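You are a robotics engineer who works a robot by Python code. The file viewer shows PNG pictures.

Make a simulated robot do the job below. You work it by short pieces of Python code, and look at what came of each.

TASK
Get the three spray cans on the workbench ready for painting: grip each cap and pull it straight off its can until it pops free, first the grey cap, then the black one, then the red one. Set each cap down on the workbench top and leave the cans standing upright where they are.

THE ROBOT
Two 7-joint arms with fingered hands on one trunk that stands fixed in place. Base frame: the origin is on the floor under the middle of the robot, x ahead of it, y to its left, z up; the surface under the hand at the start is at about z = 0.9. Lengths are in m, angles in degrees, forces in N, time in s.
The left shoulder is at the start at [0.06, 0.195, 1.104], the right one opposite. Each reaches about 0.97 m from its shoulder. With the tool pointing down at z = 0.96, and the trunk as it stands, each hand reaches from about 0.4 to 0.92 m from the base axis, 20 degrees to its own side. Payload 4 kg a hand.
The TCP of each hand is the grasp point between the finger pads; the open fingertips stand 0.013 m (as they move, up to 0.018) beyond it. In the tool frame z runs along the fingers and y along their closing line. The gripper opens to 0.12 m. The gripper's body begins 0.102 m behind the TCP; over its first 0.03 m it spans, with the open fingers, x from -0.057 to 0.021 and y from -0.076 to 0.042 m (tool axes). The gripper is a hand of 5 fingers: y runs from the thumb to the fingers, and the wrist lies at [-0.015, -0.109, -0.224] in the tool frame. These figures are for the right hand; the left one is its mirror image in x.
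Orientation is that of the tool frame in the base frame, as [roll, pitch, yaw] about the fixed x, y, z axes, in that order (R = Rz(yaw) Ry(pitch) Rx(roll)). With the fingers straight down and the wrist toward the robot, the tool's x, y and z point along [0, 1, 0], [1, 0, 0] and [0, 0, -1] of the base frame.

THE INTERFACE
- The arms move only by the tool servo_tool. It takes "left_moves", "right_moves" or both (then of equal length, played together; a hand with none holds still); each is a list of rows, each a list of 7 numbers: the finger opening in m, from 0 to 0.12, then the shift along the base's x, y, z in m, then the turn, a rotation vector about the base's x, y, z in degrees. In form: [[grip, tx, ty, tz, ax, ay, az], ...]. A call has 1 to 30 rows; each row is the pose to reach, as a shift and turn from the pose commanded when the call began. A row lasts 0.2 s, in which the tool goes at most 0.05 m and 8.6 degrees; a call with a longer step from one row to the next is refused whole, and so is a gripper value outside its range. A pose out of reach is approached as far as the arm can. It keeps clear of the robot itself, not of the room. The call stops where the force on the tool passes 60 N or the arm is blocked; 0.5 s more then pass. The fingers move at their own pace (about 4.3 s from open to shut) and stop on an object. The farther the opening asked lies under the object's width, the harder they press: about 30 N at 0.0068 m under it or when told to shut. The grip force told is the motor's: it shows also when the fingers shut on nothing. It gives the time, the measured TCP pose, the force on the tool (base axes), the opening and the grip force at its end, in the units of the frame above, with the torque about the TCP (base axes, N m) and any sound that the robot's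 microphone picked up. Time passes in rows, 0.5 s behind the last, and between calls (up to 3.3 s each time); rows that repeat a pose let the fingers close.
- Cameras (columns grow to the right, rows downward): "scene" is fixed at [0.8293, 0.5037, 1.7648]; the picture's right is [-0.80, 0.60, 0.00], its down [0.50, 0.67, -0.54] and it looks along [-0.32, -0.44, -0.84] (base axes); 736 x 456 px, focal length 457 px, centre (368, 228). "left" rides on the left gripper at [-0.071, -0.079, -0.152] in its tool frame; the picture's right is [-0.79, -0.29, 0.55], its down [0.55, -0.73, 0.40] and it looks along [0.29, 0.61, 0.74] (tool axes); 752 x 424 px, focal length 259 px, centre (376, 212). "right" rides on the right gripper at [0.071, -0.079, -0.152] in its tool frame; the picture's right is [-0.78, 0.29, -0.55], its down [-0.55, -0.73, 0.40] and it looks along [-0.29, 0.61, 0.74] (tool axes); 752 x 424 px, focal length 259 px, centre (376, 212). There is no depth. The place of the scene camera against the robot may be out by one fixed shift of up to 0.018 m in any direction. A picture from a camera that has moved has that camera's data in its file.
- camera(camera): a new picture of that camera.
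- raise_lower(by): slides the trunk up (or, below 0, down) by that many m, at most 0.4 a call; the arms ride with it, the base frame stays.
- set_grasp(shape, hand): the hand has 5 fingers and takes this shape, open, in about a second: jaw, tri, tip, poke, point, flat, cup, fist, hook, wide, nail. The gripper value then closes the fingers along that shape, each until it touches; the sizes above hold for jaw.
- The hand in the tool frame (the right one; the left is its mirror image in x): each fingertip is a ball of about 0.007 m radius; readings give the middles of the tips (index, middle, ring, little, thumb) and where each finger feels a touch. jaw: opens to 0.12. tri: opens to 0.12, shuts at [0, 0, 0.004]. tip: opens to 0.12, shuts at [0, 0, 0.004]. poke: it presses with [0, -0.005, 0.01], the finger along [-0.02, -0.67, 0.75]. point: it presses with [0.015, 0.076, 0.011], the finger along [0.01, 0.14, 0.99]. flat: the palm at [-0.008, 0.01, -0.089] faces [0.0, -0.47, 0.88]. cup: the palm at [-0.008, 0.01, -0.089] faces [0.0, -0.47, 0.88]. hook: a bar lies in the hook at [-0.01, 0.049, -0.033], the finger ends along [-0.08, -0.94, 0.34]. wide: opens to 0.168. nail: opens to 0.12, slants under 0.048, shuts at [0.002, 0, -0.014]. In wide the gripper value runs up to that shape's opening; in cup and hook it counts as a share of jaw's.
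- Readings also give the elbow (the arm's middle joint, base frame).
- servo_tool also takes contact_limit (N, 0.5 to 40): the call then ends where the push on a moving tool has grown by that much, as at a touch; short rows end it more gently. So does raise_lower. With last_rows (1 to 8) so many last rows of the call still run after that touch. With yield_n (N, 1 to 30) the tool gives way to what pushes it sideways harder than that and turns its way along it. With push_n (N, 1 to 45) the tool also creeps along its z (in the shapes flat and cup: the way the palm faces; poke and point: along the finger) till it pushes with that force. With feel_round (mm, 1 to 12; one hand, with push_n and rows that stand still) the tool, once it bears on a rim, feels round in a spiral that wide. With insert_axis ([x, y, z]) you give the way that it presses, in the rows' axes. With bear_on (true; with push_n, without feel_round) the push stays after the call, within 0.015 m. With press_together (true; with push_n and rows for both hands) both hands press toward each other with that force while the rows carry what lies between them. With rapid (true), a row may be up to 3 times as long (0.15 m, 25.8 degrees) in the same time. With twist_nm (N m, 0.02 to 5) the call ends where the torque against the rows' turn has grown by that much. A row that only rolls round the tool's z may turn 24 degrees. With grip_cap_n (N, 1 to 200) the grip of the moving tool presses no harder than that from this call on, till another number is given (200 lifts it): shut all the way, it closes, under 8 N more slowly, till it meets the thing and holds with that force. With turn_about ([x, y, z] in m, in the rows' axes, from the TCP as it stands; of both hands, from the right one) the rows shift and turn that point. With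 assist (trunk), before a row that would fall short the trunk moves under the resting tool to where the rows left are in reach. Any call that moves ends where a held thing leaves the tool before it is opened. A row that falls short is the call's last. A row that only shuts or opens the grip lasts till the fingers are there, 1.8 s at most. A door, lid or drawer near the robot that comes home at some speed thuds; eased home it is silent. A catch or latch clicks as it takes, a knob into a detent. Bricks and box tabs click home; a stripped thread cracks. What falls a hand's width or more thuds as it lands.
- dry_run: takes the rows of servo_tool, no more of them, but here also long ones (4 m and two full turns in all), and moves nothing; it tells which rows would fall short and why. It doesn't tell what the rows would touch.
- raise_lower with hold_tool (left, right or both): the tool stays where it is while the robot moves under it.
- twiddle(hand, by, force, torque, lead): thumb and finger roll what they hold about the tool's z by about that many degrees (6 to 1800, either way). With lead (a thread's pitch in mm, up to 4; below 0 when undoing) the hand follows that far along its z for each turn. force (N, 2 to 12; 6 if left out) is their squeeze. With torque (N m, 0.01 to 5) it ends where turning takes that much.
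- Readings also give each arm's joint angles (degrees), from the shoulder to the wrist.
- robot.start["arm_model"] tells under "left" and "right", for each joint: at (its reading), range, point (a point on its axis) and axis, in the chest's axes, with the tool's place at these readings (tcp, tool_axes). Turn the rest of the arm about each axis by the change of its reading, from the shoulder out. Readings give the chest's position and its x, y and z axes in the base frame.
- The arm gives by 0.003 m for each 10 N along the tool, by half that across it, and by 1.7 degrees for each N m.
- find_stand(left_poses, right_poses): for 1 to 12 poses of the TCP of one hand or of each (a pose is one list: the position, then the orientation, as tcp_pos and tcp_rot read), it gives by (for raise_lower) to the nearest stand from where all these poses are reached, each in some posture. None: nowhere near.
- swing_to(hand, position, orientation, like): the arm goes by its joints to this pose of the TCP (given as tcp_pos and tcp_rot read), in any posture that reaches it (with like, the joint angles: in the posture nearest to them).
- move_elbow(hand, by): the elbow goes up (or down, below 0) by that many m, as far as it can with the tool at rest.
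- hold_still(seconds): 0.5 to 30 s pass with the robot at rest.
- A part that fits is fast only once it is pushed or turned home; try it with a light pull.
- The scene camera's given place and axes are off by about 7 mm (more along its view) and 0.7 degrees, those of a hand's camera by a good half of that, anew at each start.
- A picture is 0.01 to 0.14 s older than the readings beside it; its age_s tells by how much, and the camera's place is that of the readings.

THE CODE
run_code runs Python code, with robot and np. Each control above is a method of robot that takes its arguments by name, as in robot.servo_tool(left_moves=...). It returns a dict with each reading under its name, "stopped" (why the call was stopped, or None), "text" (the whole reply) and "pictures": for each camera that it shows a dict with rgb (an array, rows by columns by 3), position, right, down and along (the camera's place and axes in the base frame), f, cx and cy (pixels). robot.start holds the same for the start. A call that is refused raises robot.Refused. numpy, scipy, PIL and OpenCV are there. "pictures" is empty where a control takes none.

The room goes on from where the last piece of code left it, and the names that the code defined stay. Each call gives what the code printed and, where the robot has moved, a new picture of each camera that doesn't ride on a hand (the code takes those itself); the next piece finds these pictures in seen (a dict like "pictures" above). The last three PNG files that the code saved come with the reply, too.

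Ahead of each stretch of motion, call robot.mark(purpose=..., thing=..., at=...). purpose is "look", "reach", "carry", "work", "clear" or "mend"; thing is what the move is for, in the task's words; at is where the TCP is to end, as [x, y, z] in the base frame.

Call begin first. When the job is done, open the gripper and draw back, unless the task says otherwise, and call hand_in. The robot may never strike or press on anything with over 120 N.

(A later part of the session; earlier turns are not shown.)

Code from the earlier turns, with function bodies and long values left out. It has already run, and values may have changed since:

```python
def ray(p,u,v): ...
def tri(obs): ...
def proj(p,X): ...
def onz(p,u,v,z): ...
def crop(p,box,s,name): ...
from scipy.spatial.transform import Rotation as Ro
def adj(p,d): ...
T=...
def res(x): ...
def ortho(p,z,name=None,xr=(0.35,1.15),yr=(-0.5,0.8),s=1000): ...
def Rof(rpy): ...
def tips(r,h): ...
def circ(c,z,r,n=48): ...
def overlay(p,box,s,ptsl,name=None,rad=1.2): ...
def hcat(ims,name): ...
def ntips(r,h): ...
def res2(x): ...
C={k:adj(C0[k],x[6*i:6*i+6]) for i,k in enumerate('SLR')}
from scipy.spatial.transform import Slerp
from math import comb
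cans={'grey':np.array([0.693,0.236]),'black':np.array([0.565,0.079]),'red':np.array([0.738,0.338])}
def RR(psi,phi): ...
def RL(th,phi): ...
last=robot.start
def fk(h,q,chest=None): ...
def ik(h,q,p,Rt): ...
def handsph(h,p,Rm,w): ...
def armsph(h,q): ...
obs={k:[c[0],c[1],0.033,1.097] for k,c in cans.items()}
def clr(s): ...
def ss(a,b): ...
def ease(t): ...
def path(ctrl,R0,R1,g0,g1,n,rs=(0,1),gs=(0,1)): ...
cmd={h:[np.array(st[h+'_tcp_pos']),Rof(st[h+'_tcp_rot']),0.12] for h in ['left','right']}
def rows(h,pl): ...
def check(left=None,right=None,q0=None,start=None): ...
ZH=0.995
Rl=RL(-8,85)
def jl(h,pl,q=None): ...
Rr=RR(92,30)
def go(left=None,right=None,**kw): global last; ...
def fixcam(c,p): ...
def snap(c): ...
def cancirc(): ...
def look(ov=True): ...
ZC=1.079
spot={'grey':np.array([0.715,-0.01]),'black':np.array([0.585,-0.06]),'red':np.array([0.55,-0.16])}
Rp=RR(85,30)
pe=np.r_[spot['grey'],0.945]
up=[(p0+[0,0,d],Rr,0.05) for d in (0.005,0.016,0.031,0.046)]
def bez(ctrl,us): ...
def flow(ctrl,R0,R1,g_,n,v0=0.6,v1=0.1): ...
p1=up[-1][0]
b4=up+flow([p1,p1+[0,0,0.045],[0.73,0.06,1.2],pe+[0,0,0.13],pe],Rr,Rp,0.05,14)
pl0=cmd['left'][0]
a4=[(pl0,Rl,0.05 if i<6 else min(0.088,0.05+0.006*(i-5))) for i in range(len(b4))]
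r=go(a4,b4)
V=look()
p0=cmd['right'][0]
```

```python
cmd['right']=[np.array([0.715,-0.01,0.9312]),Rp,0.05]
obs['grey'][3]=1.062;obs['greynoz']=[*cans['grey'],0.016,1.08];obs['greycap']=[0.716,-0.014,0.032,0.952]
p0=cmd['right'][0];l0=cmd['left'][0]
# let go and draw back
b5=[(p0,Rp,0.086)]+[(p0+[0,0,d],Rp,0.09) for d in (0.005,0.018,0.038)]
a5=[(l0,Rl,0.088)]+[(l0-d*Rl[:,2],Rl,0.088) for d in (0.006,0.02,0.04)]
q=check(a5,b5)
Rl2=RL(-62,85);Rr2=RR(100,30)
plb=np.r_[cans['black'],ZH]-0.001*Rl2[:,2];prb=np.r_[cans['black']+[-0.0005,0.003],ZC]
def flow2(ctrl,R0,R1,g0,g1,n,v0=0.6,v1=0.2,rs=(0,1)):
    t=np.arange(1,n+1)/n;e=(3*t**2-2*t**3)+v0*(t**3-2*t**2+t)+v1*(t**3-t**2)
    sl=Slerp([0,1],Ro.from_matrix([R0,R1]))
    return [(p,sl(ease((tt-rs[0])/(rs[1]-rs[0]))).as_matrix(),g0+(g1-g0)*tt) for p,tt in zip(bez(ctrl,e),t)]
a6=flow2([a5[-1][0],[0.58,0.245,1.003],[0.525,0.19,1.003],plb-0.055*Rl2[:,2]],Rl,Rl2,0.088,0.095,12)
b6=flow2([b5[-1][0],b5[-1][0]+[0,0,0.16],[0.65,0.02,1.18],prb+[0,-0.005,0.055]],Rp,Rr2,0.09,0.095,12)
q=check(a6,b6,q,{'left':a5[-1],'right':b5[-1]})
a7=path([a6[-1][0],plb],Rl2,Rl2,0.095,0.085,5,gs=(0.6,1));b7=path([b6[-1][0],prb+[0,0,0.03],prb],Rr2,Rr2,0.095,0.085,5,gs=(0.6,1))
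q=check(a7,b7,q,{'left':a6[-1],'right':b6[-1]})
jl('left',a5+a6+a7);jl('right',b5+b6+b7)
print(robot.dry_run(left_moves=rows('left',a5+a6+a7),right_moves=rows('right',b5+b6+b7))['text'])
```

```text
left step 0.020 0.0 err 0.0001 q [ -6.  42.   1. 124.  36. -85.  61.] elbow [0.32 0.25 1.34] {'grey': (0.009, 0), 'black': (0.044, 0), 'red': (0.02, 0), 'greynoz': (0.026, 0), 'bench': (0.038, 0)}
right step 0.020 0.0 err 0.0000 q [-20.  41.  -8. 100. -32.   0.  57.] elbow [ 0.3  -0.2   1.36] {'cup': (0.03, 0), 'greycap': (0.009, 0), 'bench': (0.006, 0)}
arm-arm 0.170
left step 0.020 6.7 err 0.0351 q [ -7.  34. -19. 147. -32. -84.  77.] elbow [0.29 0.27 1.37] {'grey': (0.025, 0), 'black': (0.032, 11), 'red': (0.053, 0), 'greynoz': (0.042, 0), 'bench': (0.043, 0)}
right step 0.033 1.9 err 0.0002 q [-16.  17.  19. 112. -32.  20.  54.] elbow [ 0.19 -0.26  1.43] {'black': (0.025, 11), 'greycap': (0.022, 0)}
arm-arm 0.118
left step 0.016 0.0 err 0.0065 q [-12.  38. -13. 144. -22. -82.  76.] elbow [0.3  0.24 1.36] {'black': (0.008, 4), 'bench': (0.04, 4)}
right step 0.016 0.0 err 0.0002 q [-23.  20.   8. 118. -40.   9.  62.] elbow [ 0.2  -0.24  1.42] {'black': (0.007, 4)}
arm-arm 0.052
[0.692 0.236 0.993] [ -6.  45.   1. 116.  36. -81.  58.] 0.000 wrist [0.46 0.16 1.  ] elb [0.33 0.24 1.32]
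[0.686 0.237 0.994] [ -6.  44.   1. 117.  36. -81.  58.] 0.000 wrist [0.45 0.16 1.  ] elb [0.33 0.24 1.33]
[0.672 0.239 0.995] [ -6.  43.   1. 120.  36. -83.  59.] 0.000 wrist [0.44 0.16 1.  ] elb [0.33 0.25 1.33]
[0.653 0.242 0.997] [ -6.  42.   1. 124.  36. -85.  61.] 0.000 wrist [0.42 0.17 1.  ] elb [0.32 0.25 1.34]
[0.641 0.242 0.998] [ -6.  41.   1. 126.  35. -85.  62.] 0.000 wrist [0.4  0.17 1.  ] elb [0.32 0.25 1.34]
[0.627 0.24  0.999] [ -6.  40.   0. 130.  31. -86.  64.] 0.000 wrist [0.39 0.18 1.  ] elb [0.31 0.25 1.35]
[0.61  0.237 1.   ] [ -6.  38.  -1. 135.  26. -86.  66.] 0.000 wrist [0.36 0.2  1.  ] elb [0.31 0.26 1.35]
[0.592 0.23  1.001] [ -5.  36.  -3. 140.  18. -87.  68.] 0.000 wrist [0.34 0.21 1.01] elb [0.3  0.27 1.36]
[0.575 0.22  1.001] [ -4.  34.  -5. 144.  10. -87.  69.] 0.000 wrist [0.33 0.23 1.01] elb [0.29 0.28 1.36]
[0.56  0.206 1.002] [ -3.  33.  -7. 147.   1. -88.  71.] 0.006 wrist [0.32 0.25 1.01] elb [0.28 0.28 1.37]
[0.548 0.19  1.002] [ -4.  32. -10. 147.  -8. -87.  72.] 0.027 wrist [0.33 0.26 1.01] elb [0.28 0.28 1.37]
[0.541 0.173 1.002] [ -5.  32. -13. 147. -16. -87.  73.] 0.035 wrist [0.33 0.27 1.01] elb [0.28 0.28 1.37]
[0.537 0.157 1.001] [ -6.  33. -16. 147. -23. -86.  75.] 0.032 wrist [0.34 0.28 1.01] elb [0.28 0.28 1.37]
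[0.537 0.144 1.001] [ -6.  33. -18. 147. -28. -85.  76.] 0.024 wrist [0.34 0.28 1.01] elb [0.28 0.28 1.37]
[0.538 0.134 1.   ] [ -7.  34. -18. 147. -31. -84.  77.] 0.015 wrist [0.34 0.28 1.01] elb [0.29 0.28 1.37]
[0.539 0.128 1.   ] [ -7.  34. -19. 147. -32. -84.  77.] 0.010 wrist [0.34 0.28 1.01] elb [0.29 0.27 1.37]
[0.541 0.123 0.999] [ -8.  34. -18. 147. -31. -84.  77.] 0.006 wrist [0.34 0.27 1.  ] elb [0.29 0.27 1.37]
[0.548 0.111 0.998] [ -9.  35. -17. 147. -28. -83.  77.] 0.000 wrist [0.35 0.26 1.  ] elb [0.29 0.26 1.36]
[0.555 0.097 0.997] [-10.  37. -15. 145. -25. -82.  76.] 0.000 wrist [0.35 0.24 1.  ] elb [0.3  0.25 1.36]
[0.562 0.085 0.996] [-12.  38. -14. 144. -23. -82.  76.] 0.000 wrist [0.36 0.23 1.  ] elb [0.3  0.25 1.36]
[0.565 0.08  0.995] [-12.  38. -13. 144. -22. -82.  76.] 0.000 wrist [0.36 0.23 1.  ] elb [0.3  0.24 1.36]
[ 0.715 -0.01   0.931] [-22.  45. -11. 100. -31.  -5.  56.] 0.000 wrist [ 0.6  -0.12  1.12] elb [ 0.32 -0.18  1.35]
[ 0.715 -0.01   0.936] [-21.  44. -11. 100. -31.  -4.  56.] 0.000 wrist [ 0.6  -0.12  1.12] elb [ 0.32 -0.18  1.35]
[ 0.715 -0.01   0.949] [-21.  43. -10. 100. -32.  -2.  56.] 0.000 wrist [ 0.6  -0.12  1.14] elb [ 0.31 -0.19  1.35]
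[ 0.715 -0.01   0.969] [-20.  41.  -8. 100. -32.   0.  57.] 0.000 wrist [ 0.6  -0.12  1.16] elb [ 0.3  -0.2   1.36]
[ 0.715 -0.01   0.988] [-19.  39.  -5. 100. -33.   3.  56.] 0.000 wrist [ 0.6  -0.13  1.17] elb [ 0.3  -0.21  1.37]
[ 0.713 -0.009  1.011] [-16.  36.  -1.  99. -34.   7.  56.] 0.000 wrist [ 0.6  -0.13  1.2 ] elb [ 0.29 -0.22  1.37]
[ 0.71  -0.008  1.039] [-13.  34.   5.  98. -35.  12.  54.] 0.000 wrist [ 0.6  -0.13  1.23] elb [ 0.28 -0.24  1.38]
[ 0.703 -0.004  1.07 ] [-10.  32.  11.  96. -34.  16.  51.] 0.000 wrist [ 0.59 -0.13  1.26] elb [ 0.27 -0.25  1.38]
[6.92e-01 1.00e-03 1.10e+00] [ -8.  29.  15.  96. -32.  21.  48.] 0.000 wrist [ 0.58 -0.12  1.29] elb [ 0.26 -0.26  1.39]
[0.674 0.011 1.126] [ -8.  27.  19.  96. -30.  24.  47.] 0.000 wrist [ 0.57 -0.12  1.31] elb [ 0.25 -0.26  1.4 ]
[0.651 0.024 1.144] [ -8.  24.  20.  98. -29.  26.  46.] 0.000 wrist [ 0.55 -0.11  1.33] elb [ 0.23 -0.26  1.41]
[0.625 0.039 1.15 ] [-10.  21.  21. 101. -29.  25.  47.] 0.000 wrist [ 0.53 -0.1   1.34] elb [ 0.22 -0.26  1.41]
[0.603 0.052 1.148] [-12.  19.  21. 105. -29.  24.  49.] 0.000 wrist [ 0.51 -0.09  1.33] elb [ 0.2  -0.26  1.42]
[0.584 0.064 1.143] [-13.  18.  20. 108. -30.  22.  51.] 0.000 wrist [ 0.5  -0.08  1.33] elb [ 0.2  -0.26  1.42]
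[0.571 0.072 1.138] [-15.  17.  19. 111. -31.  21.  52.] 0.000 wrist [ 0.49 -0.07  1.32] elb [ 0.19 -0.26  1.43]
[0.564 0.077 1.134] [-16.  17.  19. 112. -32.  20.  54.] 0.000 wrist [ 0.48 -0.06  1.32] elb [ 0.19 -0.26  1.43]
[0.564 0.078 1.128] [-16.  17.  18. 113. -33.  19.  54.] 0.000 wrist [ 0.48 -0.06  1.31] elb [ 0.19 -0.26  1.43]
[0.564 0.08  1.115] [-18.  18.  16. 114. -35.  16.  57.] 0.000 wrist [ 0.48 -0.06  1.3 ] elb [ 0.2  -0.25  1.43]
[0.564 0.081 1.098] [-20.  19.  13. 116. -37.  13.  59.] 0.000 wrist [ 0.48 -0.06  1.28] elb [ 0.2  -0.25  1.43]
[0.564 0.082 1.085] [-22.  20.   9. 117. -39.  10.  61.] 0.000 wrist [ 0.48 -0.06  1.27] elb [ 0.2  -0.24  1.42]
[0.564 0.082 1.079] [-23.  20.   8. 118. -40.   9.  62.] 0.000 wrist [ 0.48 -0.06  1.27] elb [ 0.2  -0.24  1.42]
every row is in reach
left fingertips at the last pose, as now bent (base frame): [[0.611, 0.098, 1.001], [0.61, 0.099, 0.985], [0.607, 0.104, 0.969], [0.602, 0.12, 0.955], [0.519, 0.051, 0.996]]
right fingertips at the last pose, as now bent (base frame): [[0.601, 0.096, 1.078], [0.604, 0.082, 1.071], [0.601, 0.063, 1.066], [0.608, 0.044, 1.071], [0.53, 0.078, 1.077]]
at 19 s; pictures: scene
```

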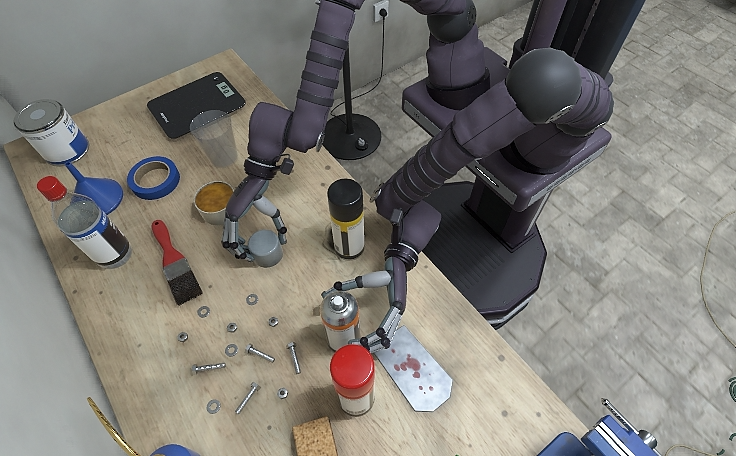

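```python
Rl2=RL(-80,85);Rr2=RR(95,30)
plb=np.r_[cans['black'],ZH]-0.001*Rl2[:,2];prb=np.r_[cans['black']+[-0.0005,0.003],ZC]
a6=flow2([a5[-1][0],[0.60,0.25,1.001],[0.56,0.21,1.003],plb-0.055*Rl2[:,2]],Rl,Rl2,0.088,0.095,14,v0=0.6,v1=0.6,rs=(-0.06,0.88))
b6=flow2([b5[-1][0],b5[-1][0]+[0,0,0.16],[0.65,0.02,1.18],prb+[0,-0.005,0.055]],Rp,Rr2,0.09,0.095,14,v0=0.9,v1=0.3)
q=check(a5+a6,b5+b6)
a7=path([a6[-1][0],plb],Rl2,Rl2,0.095,0.085,5,gs=(0.6,1));b7=path([b6[-1][0],prb+[0,0,0.03],prb],Rr2,Rr2,0.095,0.085,5,gs=(0.6,1))
q=check(a7,b7,q,{'left':a6[-1],'right':b6[-1]})
jl('left',a5+a6+a7)
print([round(clr(handsph('left',*k))['grey'],3) for k in a5+a6])
print(robot.dry_run(left_moves=rows('left',a5+a6+a7),right_moves=rows('right',b5+b6+b7))['text'])
```

```text
left step 0.020 8.2 err 0.0002 q [  7.  33. -16. 136. -63. -75.  86.] elbow [0.28 0.32 1.35] {'grey': (0.009, 0), 'black': (0.032, 17), 'red': (0.02, 0), 'greynoz': (0.026, 0), 'bench': (0.038, 0)}
right step 0.027 1.1 err 0.0000 q [-27.  16.   7. 115. -38.  17.  66.] elbow [ 0.18 -0.25  1.43] {'black': (0.025, 17), 'cup': (0.03, 0), 'greycap': (0.009, 0), 'bench': (0.006, 0)}
arm-arm 0.116
left step 0.016 0.0 err 0.0001 q [  2.  36. -11. 136. -54. -73.  83.] elbow [0.3  0.3  1.35] {'grey': (0.049, 0), 'black': (0.008, 4), 'bench': (0.04, 4)}
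right step 0.016 0.0 err 0.0002 q [-38.  20.  -9. 121. -50.   6.  78.] elbow [ 0.19 -0.22  1.43] {'black': (0.007, 4)}
arm-arm 0.049
[0.692 0.236 0.993] [ -6.  45.   1. 116.  36. -81.  58.] 0.000 wrist [0.46 0.16 1.  ] elb [0.33 0.24 1.32]
[0.686 0.237 0.994] [ -6.  44.   1. 117.  36. -81.  58.] 0.000 wrist [0.45 0.16 1.  ] elb [0.33 0.24 1.33]
[0.672 0.239 0.995] [ -6.  43.   1. 120.  36. -83.  59.] 0.000 wrist [0.44 0.16 1.  ] elb [0.33 0.25 1.33]
[0.653 0.242 0.997] [ -6.  42.   1. 124.  36. -85.  61.] 0.000 wrist [0.42 0.17 1.  ] elb [0.32 0.25 1.34]
[0.645 0.243 0.997] [ -6.  40.  -0. 127.  31. -84.  63.] 0.000 wrist [0.4  0.18 1.  ] elb [0.32 0.25 1.34]
[0.635 0.243 0.998] [ -5.  39.  -2. 131.  24. -83.  65.] 0.000 wrist [0.39 0.2  1.  ] elb [0.31 0.26 1.35]
[0.624 0.241 0.999] [ -3.  37.  -4. 135.  15. -82.  67.] 0.000 wrist [0.37 0.23 1.  ] elb [0.3  0.27 1.35]
[0.612 0.238 1.   ] [ -1.  35.  -6. 138.   4. -81.  70.] 0.000 wrist [0.36 0.26 1.  ] elb [0.29 0.29 1.36]
[0.6   0.231 1.   ] [  1.  33.  -9. 141.  -9. -80.  73.] 0.000 wrist [0.36 0.28 1.  ] elb [0.28 0.3  1.36]
[0.589 0.223 1.001] [  4.  32. -12. 142. -22. -79.  76.] 0.000 wrist [0.36 0.31 1.01] elb [0.28 0.31 1.36]
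[0.58  0.212 1.001] [  6.  31. -14. 141. -34. -77.  78.] 0.000 wrist [0.36 0.33 1.01] elb [0.27 0.32 1.36]
[0.572 0.2   1.001] [  8.  31. -16. 140. -46. -76.  81.] 0.000 wrist [0.37 0.35 1.01] elb [0.27 0.33 1.36]
[0.566 0.187 1.001] [  9.  31. -17. 138. -55. -76.  84.] 0.000 wrist [0.38 0.36 1.01] elb [0.27 0.33 1.35]
[0.562 0.175 1.001] [  9.  32. -17. 136. -61. -76.  87.] 0.000 wrist [0.4  0.36 1.01] elb [0.27 0.33 1.35]
[0.559 0.163 1.001] [  9.  33. -17. 135. -65. -76.  88.] 0.000 wrist [0.41 0.36 1.01] elb [0.28 0.33 1.35]
[0.557 0.152 1.001] [  8.  33. -17. 135. -66. -75.  88.] 0.000 wrist [0.41 0.35 1.01] elb [0.28 0.33 1.35]
[0.556 0.142 1.   ] [  8.  33. -16. 136. -65. -75.  87.] 0.000 wrist [0.41 0.34 1.  ] elb [0.28 0.33 1.35]
[0.555 0.134 1.   ] [  7.  33. -16. 136. -63. -75.  86.] 0.000 wrist [0.41 0.34 1.  ] elb [0.28 0.32 1.35]
[0.556 0.128 0.999] [  6.  34. -15. 136. -62. -75.  86.] 0.000 wrist [0.41 0.33 1.  ] elb [0.28 0.32 1.35]
[0.559 0.115 0.998] [  5.  34. -14. 136. -60. -74.  85.] 0.000 wrist [0.41 0.32 1.  ] elb [0.29 0.32 1.35]
[0.561 0.099 0.997] [  4.  35. -13. 137. -57. -74.  84.] 0.000 wrist [0.42 0.3  1.  ] elb [0.29 0.31 1.35]
[0.564 0.086 0.996] [  2.  36. -12. 137. -55. -73.  83.] 0.000 wrist [0.42 0.29 1.  ] elb [0.3  0.3  1.35]
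[0.565 0.08  0.995] [  2.  36. -11. 136. -54. -73.  83.] 0.000 wrist [0.42 0.28 1.  ] elb [0.3  0.3  1.35]
[np.float64(0.009), np.float64(0.009), np.float64(0.012), np.float64(0.02), np.float64(0.022), np.float64(0.024), np.float64(0.025), np.float64(0.024), np.float64(0.023), np.float64(0.022), np.float64(0.025), np.float64(0.03), np.float64(0.03), np.float64(0.029), np.float64(0.031), np.float64(0.036), np.float64(0.042), np.float64(0.046)]
every row is in reach
left fingertips at the last pose, as now bent (base frame): [[0.615, 0.082, 1.001], [0.615, 0.083, 0.985], [0.613, 0.09, 0.969], [0.614, 0.106, 0.955], [0.513, 0.066, 0.996]]
right fingertips at the last pose, as now bent (base frame): [[0.602, 0.092, 1.078], [0.604, 0.078, 1.071], [0.6, 0.06, 1.066], [0.605, 0.04, 1.071], [0.53, 0.081, 1.077]]
at 19 s; pictures: scene
```

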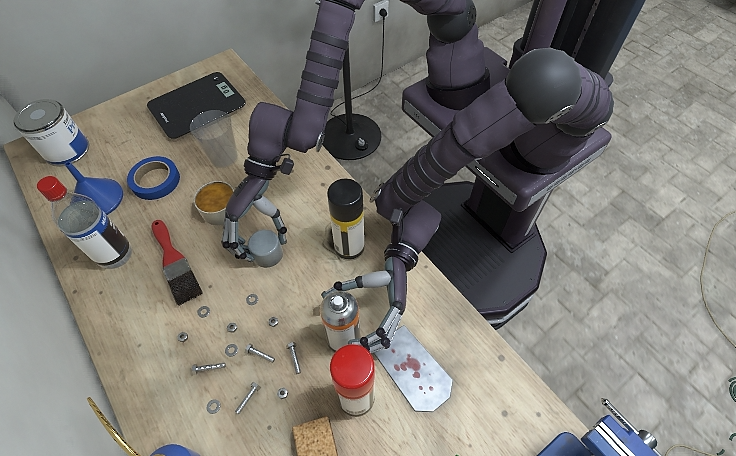

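```python
def go(left=None,right=None,**kw):
    global last
    args={}
    if left: args['left_moves']=rows('left',left)
    if right: args['right_moves']=rows('right',right)
    r=robot.servo_tool(**args,**kw);last=r
    for h,pl in (('left',left),('right',right)):
        if pl:
            cmd[h]=list(pl[-1]) if not r['stopped'] else [np.array(r[h+'_tcp_pos']),Rof(r[h+'_tcp_rot']),pl[-1][2]]
    print('--- stopped',r['stopped']);print('\n'.join(l for l in r['text'].split('\n') if not any(k in l for k in ['_shape','fingertips','allow a turn','chest axes','trunk travel'])));return r
robot.mark(purpose='clear',thing='grey cap',at=[float(v) for v in b5[-1][0]])
r=go(a5,b5)
if not r['stopped']:
    robot.mark(purpose='reach',thing='black cap and its spray can',at=[float(v) for v in prb])
    go(a6,b6)
V=look()
```

```text
--- stopped None
clock: 21.0
left_tcp_pos: [0.652, 0.2409, 0.9948]
left_tcp_rot: [179.7, 85.1, 171.7]
left_contact_force: [-0.2, -0.3, 0.5]
left_ft_torque: [0.02, -0.02, 0.02]
left_grip_width: 0.0885
left_gripper_force: 0.0
left_joint angles: [-6.4, 41.9, 1.1, 124.1, 35.9, -85.0, 60.7]
left_elbow: [0.3201, 0.2471, 1.3359]
right_tcp_pos: [0.7153, -0.009, 0.9668]
right_tcp_rot: [179.9, -30.1, 85.1]
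right_contact_force: [0.5, 0.4, 0.1]
right_ft_torque: [-0.04, 0.02, -0.03]
right_grip_width: 0.0895
right_gripper_force: 0.1
right_joint angles: [-21.1, 40.4, -8.4, 100.2, -31.6, 0.1, 56.1]
right_elbow: [0.3033, -0.1954, 1.3642]
chest position: [0.0025, 0.0011, 1.1037]
--- stopped None
clock: 24.4
left_tcp_pos: [0.5544, 0.1322, 1.0011]
left_tcp_rot: [-177.8, 85.1, 102.1]
left_contact_force: [-0.4, 0.2, -0.1]
left_ft_torque: [0.0, 0.02, 0.01]
left_grip_width: 0.0953
left_gripper_force: 0.1
left_joint angles: [7.2, 32.7, -15.2, 136.7, -63.6, -74.5, 86.6]
left_elbow: [0.2756, 0.3265, 1.3524]
right_tcp_pos: [0.5638, 0.077, 1.1353]
right_tcp_rot: [179.9, -30.1, 95.0]
right_contact_force: [0.6, -0.8, 0.0]
right_ft_torque: [-0.01, -0.04, 0.0]
right_grip_width: 0.0951
right_gripper_force: 0.2
right_joint angles: [-30.4, 15.4, 3.5, 114.8, -36.1, 17.1, 64.0]
right_elbow: [0.1704, -0.2444, 1.4372]
chest position: [0.0017, 0.0014, 1.104]
at 24 s; pictures: scene, left.png, right.png
```

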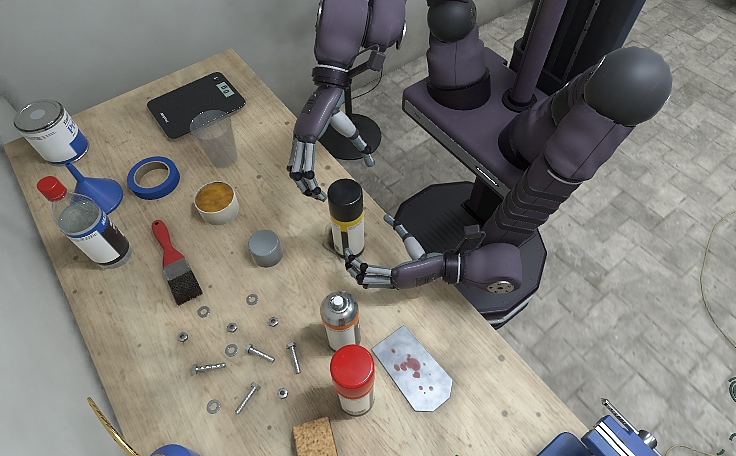

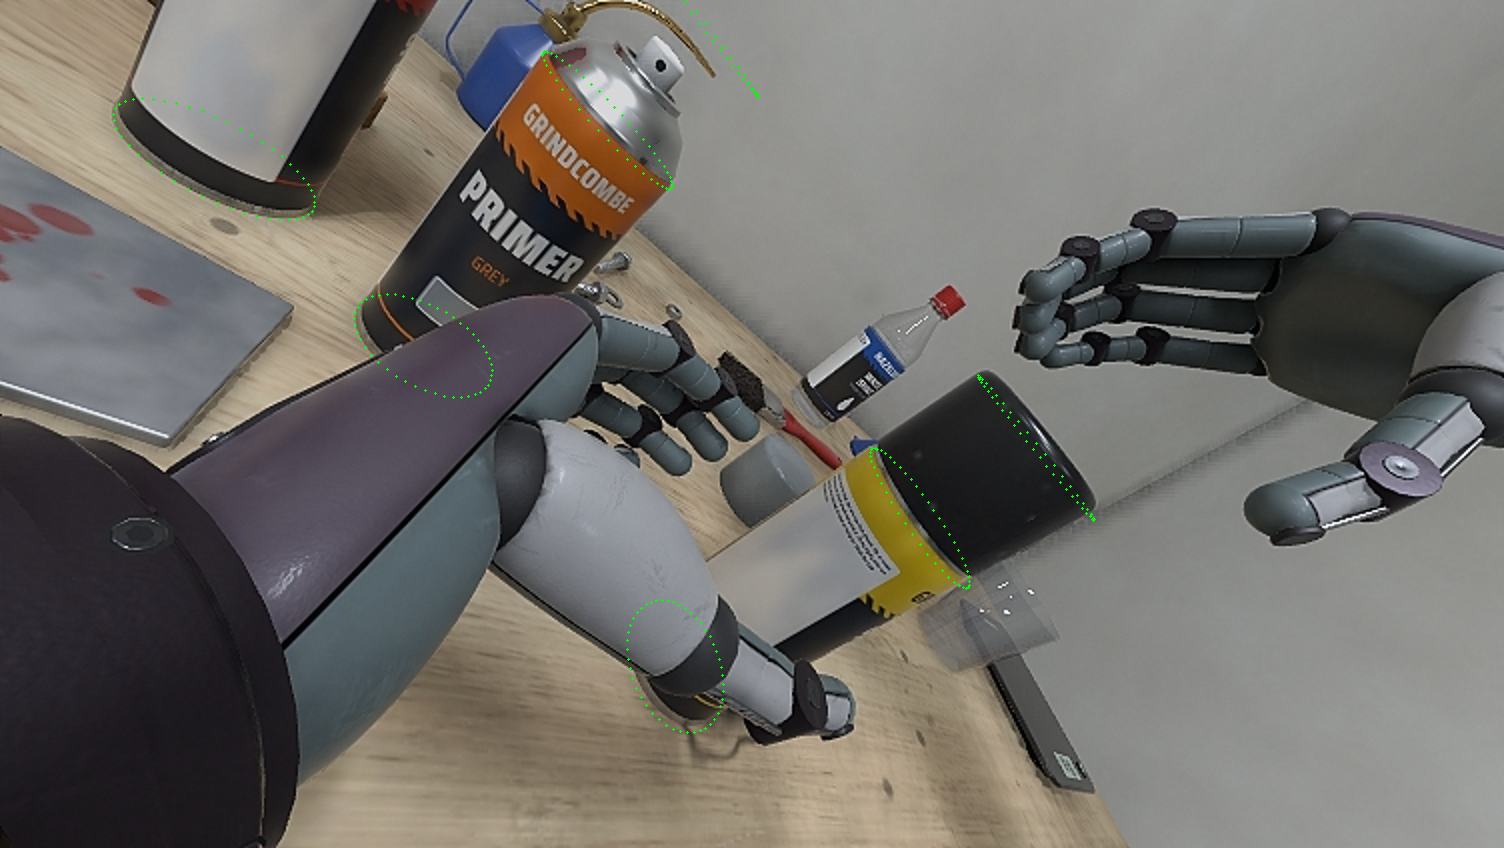

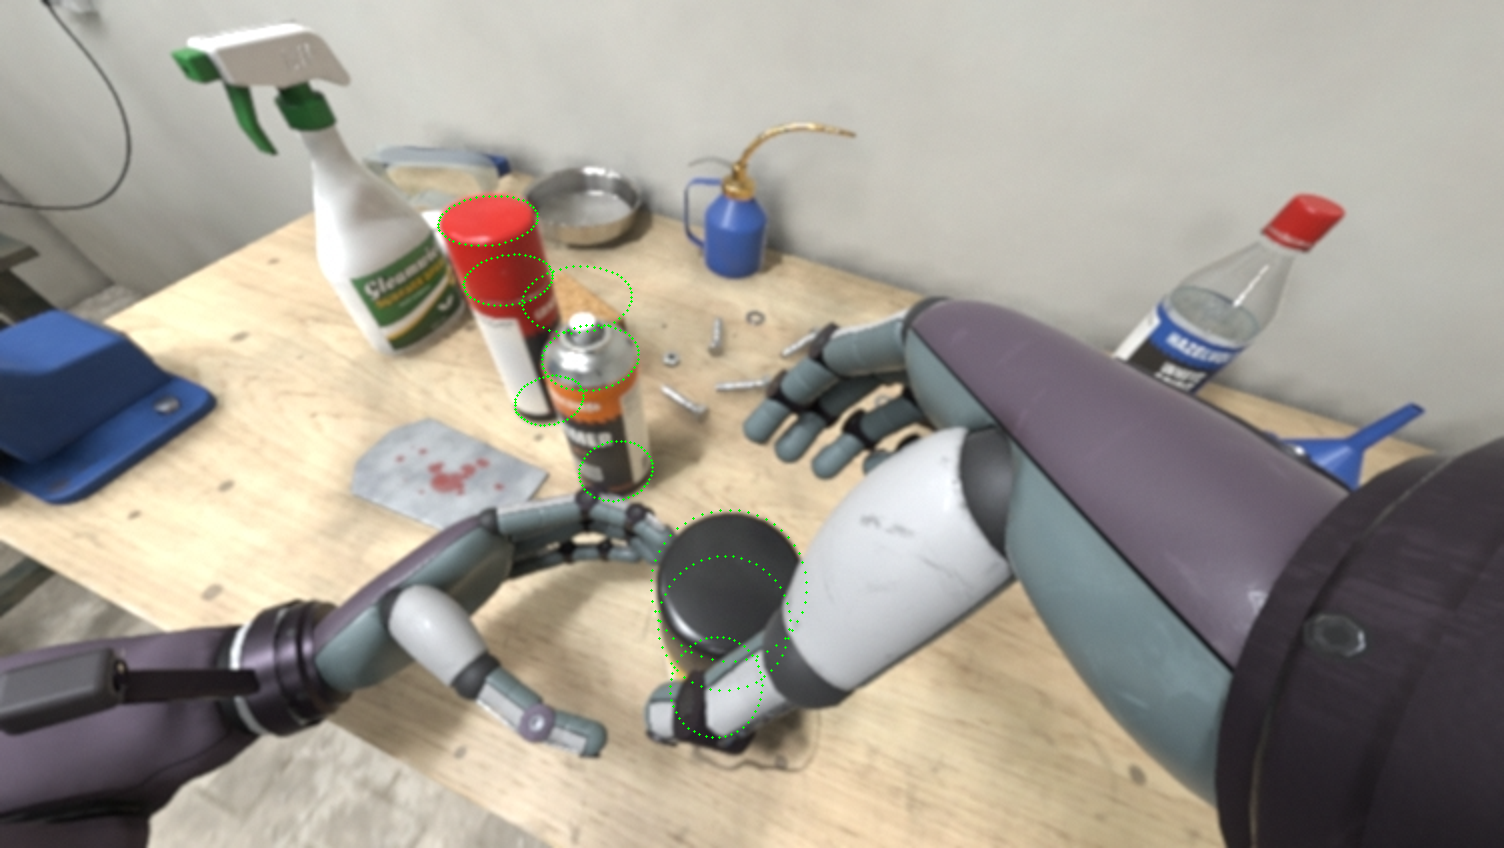

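```python
cans['black']=np.array([0.566,0.078])
plb=np.r_[cans['black'],ZH]-0.002*Rl2[:,2];prb=np.r_[cans['black']+[-0.001,0.003],ZC]
a7=path([cmd['left'][0],plb],Rl2,Rl2,0.095,0.085,5,gs=(0.6,1))+[(plb,Rl2,0.05)]*2
b7=path([cmd['right'][0],prb+[0,0,0.03],prb],Rr2,Rr2,0.095,0.085,5,gs=(0.6,1))+[(prb,Rr2,0.07),(prb,Rr2,0.05)]
go(a7,b7)
V=look()
```

```text
--- stopped None
clock: 27.8
left_tcp_pos: [0.5639, 0.0779, 0.9979]
left_tcp_rot: [179.9, 85.3, 99.8]
left_contact_force: [0.3, -0.1, 0.3]
left_mean force: [-0.21, -0.76, 0.46]
left_ft_torque: [0.04, -0.11, -0.03]
left_grip_width: 0.0563
left_gripper_force: 27.7
left_touch: [[-0.0064, 0.0331, 0.0042], [0.0112, 0.0328, 0.0041], [0.0274, 0.0329, 0.0008], -, [0.0001, -0.0319, 0.004]]
left_joint angles: [2.6, 35.4, -10.1, 136.8, -53.8, -72.5, 82.3]
left_elbow: [0.2949, 0.3012, 1.3453]
right_tcp_pos: [0.5633, 0.0815, 1.0797]
right_tcp_rot: [179.9, -30.1, 95.0]
right_contact_force: [0.5, 0.2, -0.3]
right_mean force: [0.29, 0.31, 0.17]
right_ft_torque: [0.0, -0.04, 0.01]
right_grip_width: 0.056
right_gripper_force: 29.8
right_touch: [[0.005, 0.032, 0.0035], [-0.0099, 0.0328, 0.0045], [-0.0249, 0.0274, 0.0019], -, [-0.0009, -0.0326, 0.0039]]
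right_joint angles: [-39.7, 19.7, -10.6, 121.0, -47.9, 5.4, 76.2]
right_elbow: [0.1837, -0.2155, 1.4351]
chest position: [0.0018, 0.0013, 1.1036]
at 28 s; pictures: scene, left.png, right.png
```

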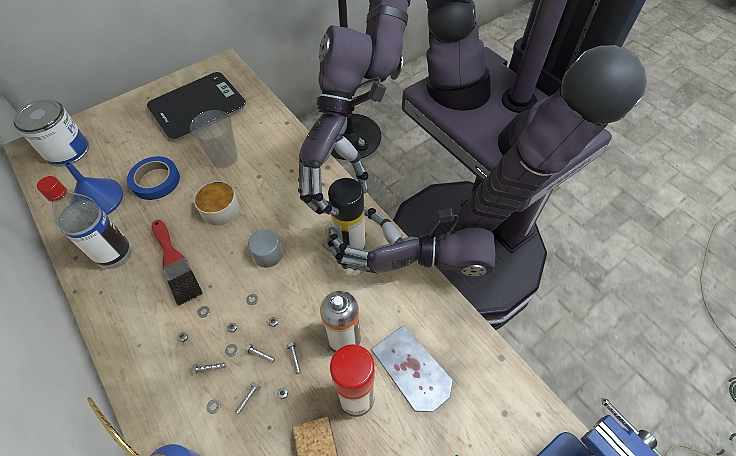

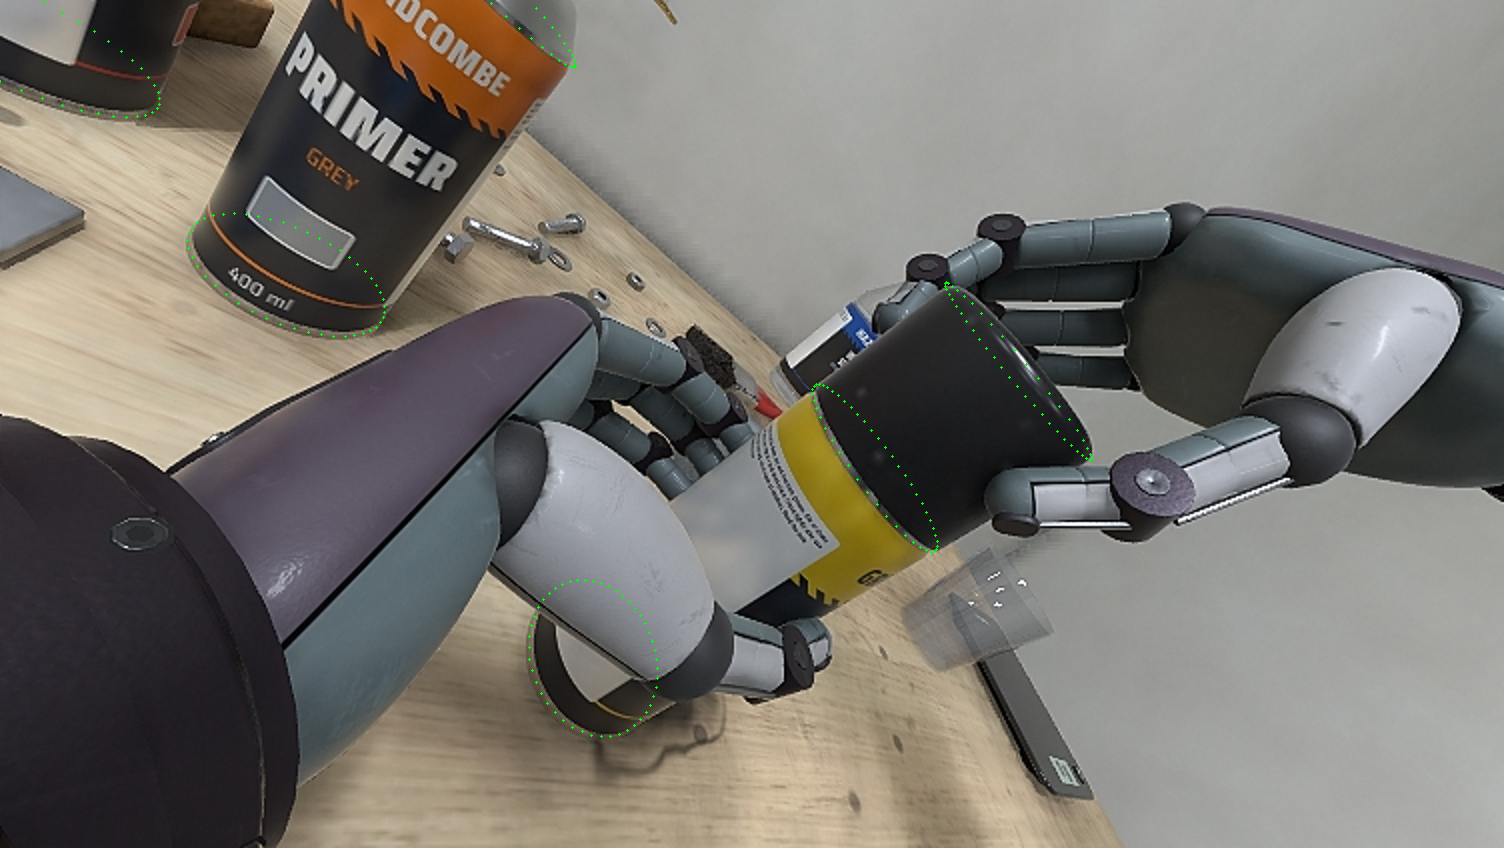

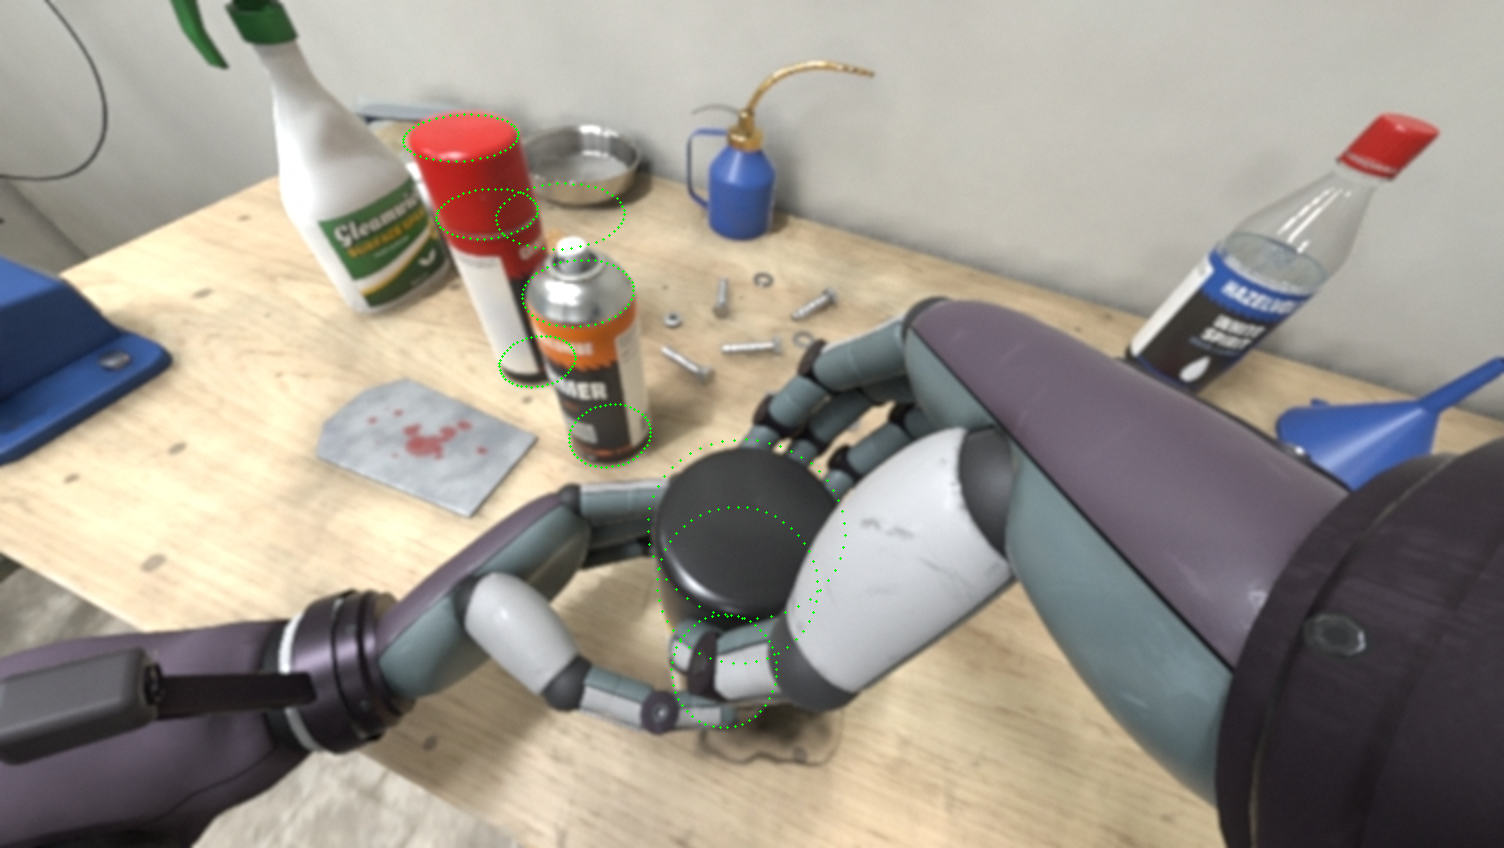

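```python
robot.mark(purpose='work',thing='black cap',at=[float(v) for v in prb+[0,0,0.022]])
dz=[0.0005,0.002,0.004,0.0065,0.009,0.012,0.016,0.022]
go([(plb-[0,0,min(0.002,d/2)],Rl2,0.05) for d in dz],[(prb+[0,0,d],Rr2,0.05) for d in dz])
V=look(False)
obs['black'][3]=1.062;obs['blacknoz']=[*cans['black'],0.016,1.08]
spot['black']=np.array([0.585,-0.055])
p0=cmd['right'][0];Rp=RR(88,30);pe=np.r_[spot['black'],0.938]
up=[(p0+[0,0,d],Rr2,0.05) for d in (0.005,0.016,0.03)];p1=up[-1][0]
b8=up+flow([p1,p1+[0,0,0.035],[0.58,-0.06,1.19],pe+[0,0,0.16],pe],Rr2,Rp,0.05,12,v0=0.55)
check(None,b8)
for p,_,_ in b8: print(p.round(3),round(np.linalg.norm(p[:2]-cans['black']),3))
print(robot.dry_run(right_moves=rows('right',b8))['text'])
```

```text
--- stopped None
clock: 30.0
left_tcp_pos: [0.5645, 0.0776, 0.9956]
left_tcp_rot: [178.7, 85.3, 98.7]
left_contact_force: [-0.9, -0.4, 4.6]
left_ft_torque: [0.02, -0.14, -0.02]
left_grip_width: 0.0564
left_gripper_force: 28.0
left_touch: [[-0.0062, 0.0332, 0.0044], [0.01, 0.0338, 0.004], [0.0272, 0.0333, 0.0015], -, [-0.0013, -0.0324, 0.0039]]
left_joint angles: [2.7, 35.7, -10.0, 136.7, -53.7, -72.6, 82.1]
left_elbow: [0.2983, 0.3015, 1.3481]
right_tcp_pos: [0.5653, 0.082, 1.0998]
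right_tcp_rot: [179.9, -30.1, 95.0]
right_contact_force: [1.2, 0.3, 0.9]
right_ft_torque: [0.01, 0.01, 0.0]
right_grip_width: 0.0551
right_gripper_force: 22.8
right_touch: [[0.0048, 0.0321, 0.004], [-0.0101, 0.0339, 0.0055], [-0.025, 0.0277, 0.0012], -, [-0.0019, -0.0319, 0.004]]
right_joint angles: [-33.5, 18.0, -2.1, 118.6, -44.5, 10.5, 72.2]
right_elbow: [0.1816, -0.231, 1.4334]
chest position: [0.0007, 0.0007, 1.1025]
heard: pop
right step 0.036 0.9 err 0.0001 q [-26.  28. -16. 126. -23. -14.  44.] elbow [ 0.24 -0.22  1.4 ] {'black': (0.023, 0), 'greycap': (0.047, 14), 'blacknoz': (0.019, 0), 'bench': (0.013, 14)}
arm-arm 0.078
[0.565 0.081 1.106] 0.003
[0.565 0.081 1.117] 0.003
[0.565 0.081 1.131] 0.003
[0.566 0.071 1.146] 0.007
[0.569 0.048 1.155] 0.03
[0.572 0.018 1.156] 0.06
[ 0.577 -0.013  1.143] 0.091
[ 0.58  -0.035  1.116] 0.114
[ 0.582 -0.047  1.081] 0.126
[ 0.584 -0.052  1.046] 0.131
[ 0.584 -0.054  1.014] 0.134
[ 0.585 -0.055  0.985] 0.134
[ 0.585 -0.055  0.962] 0.134
[ 0.585 -0.055  0.946] 0.134
[ 0.585 -0.055  0.938] 0.134
every row is in reach
right fingertips at the last pose, as now bent (base frame): [[0.621, -0.049, 0.937], [0.623, -0.064, 0.929], [0.616, -0.081, 0.925], [0.616, -0.101, 0.93], [0.549, -0.053, 0.935]]
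at 30 s; pictures: scene, left.png, right.png
```

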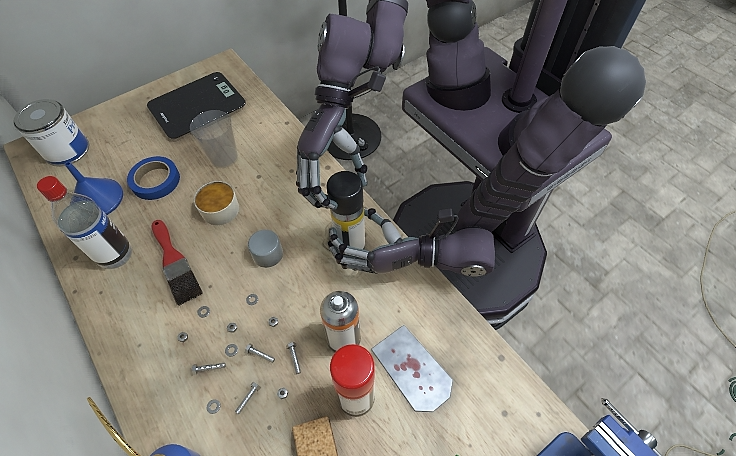

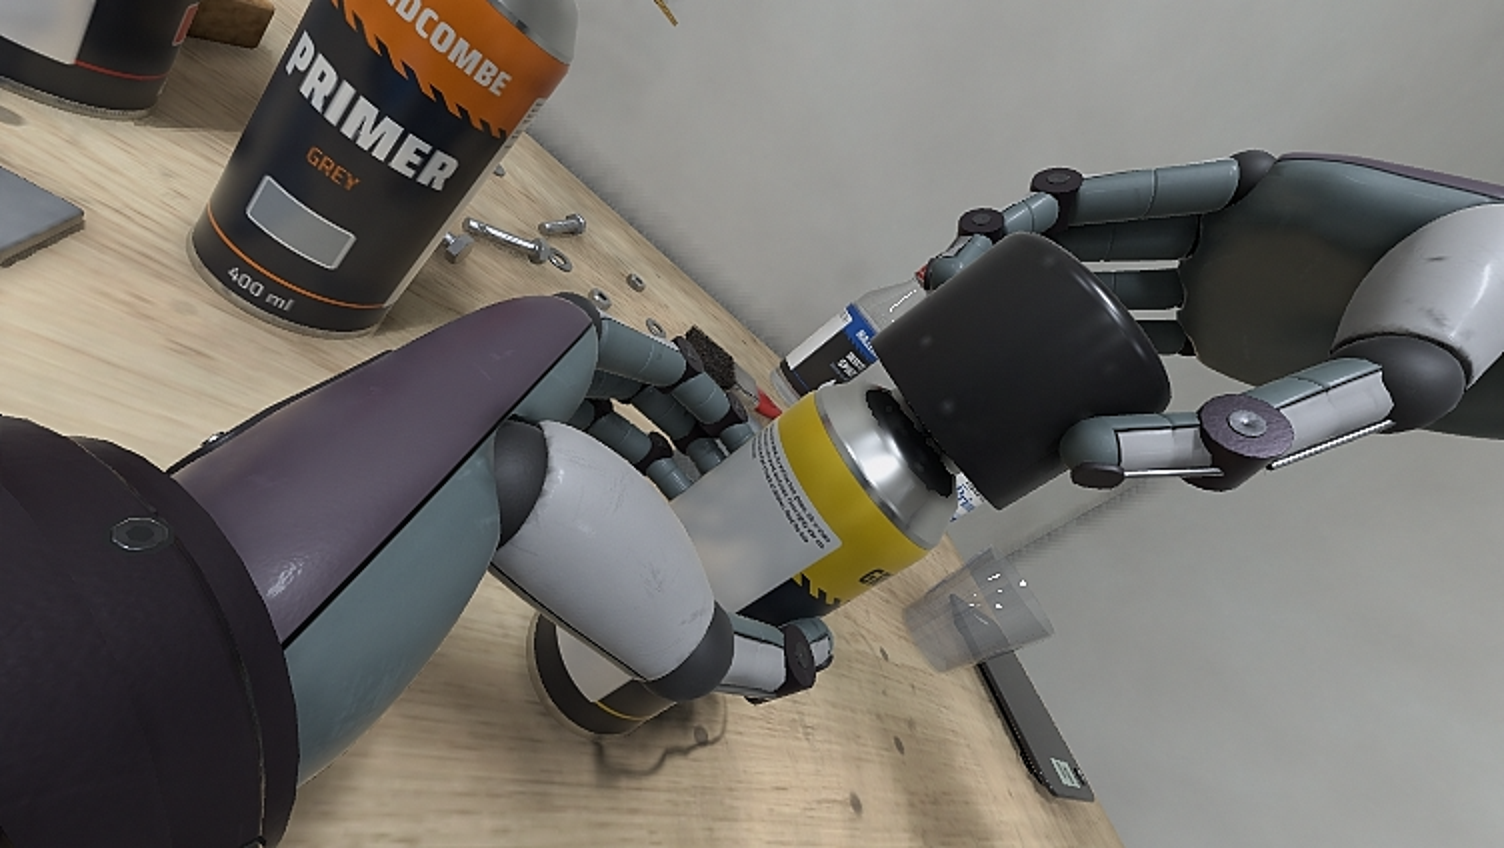

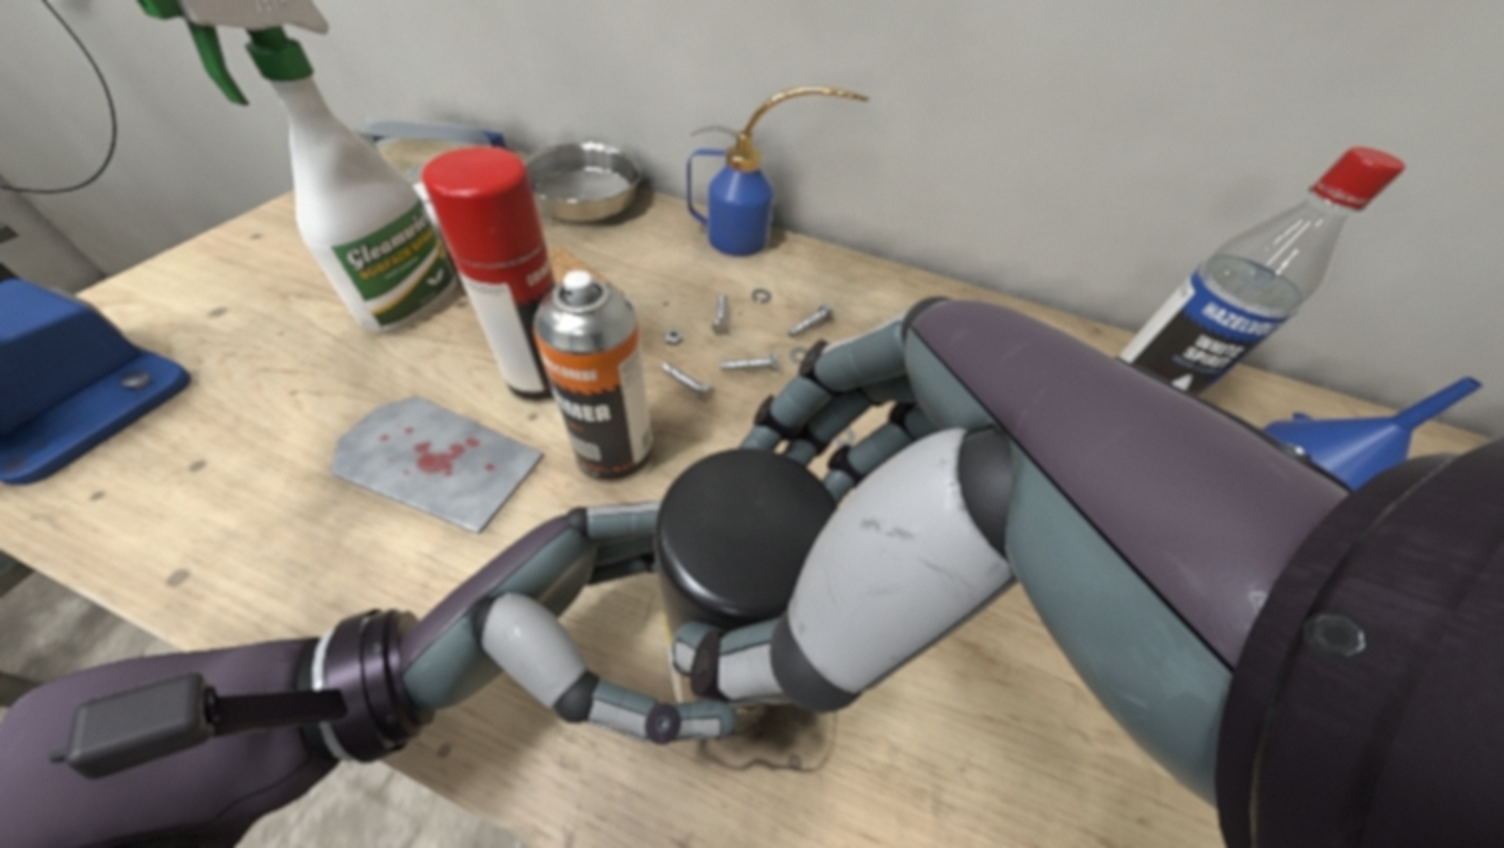

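```python
robot.mark(purpose='carry',thing='black cap',at=[0.585,-0.055,0.932])
pl0=cmd['left'][0]
a8=[(pl0,Rl2,0.05 if i<5 else min(0.09,0.05+0.006*(i-4))) for i in range(len(b8))]
r=go(a8,b8)
if not r['stopped']:
    r=go(None,[(pe-[0,0,d],Rp,0.05) for d in (0.002,0.004,0.0055,0.007,0.0085,0.01,0.0115,0.013)],contact_limit=2.5)
V=look(False)
```

```text
--- stopped None
clock: 33.6
left_tcp_pos: [0.5661, 0.0777, 0.9956]
left_tcp_rot: [-177.4, 85.2, 102.6]
left_contact_force: [0.6, 0.5, 0.2]
left_ft_torque: [-0.02, 0.02, 0.0]
left_grip_width: 0.0908
left_gripper_force: 0.0
left_joint angles: [2.7, 35.7, -10.0, 136.8, -53.7, -72.5, 82.3]
left_elbow: [0.2983, 0.3015, 1.3481]
right_tcp_pos: [0.5865, -0.0539, 0.937]
right_tcp_rot: [-179.7, -30.0, 87.9]
right_contact_force: [-0.6, 1.1, -0.6]
right_ft_torque: [0.03, 0.02, 0.0]
right_grip_width: 0.0552
right_gripper_force: 22.7
right_touch: [[0.0042, 0.0314, 0.005], [-0.0106, 0.0331, 0.0064], [-0.0256, 0.0295, 0.002], -, [-0.0013, -0.032, 0.0038]]
right_joint angles: [-25.0, 28.1, -14.8, 126.1, -20.7, -13.1, 41.4]
right_elbow: [0.2424, -0.2256, 1.4027]
chest position: [0.0013, -0.0003, 1.1038]
--- stopped stopped in row 7 (right hand): the force on the tool changed by as much as was asked; the commanded pose now lies on the row's line, as far along as the tool got
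clock: 35.4
left_tcp_pos: [0.5662, 0.0777, 0.9954]
left_tcp_rot: [-177.4, 85.2, 102.6]
left_contact_force: [0.6, 0.8, -0.6]
left_ft_torque: [0.02, -0.01, -0.03]
left_grip_width: 0.0908
left_gripper_force: 0.1
left_joint angles: [2.7, 35.7, -10.0, 136.7, -53.7, -72.5, 82.3]
left_elbow: [0.2983, 0.3015, 1.3481]
right_tcp_pos: [0.5848, -0.0565, 0.9312]
right_tcp_rot: [-179.8, -29.9, 87.9]
right_contact_force: [0.0, 0.6, 0.4]
right_ft_torque: [-0.02, -0.05, 0.0]
right_grip_width: 0.0551
right_gripper_force: 23.0
right_touch: [[0.0055, 0.0327, 0.0051], [-0.009, 0.0349, 0.0056], [-0.0248, 0.0291, 0.002], -, [-0.0017, -0.0318, 0.0039]]
right_joint angles: [-24.7, 28.6, -14.8, 126.2, -20.7, -13.8, 41.0]
right_elbow: [0.245, -0.2232, 1.4047]
chest position: [0.0013, -0.0003, 1.1038]
stopped in row 7 (right hand): the force on the tool changed by as much as was asked; the commanded pose now lies on the row's line, as far along as the tool got
at 35 s; pictures: scene, left.png, right.png
```

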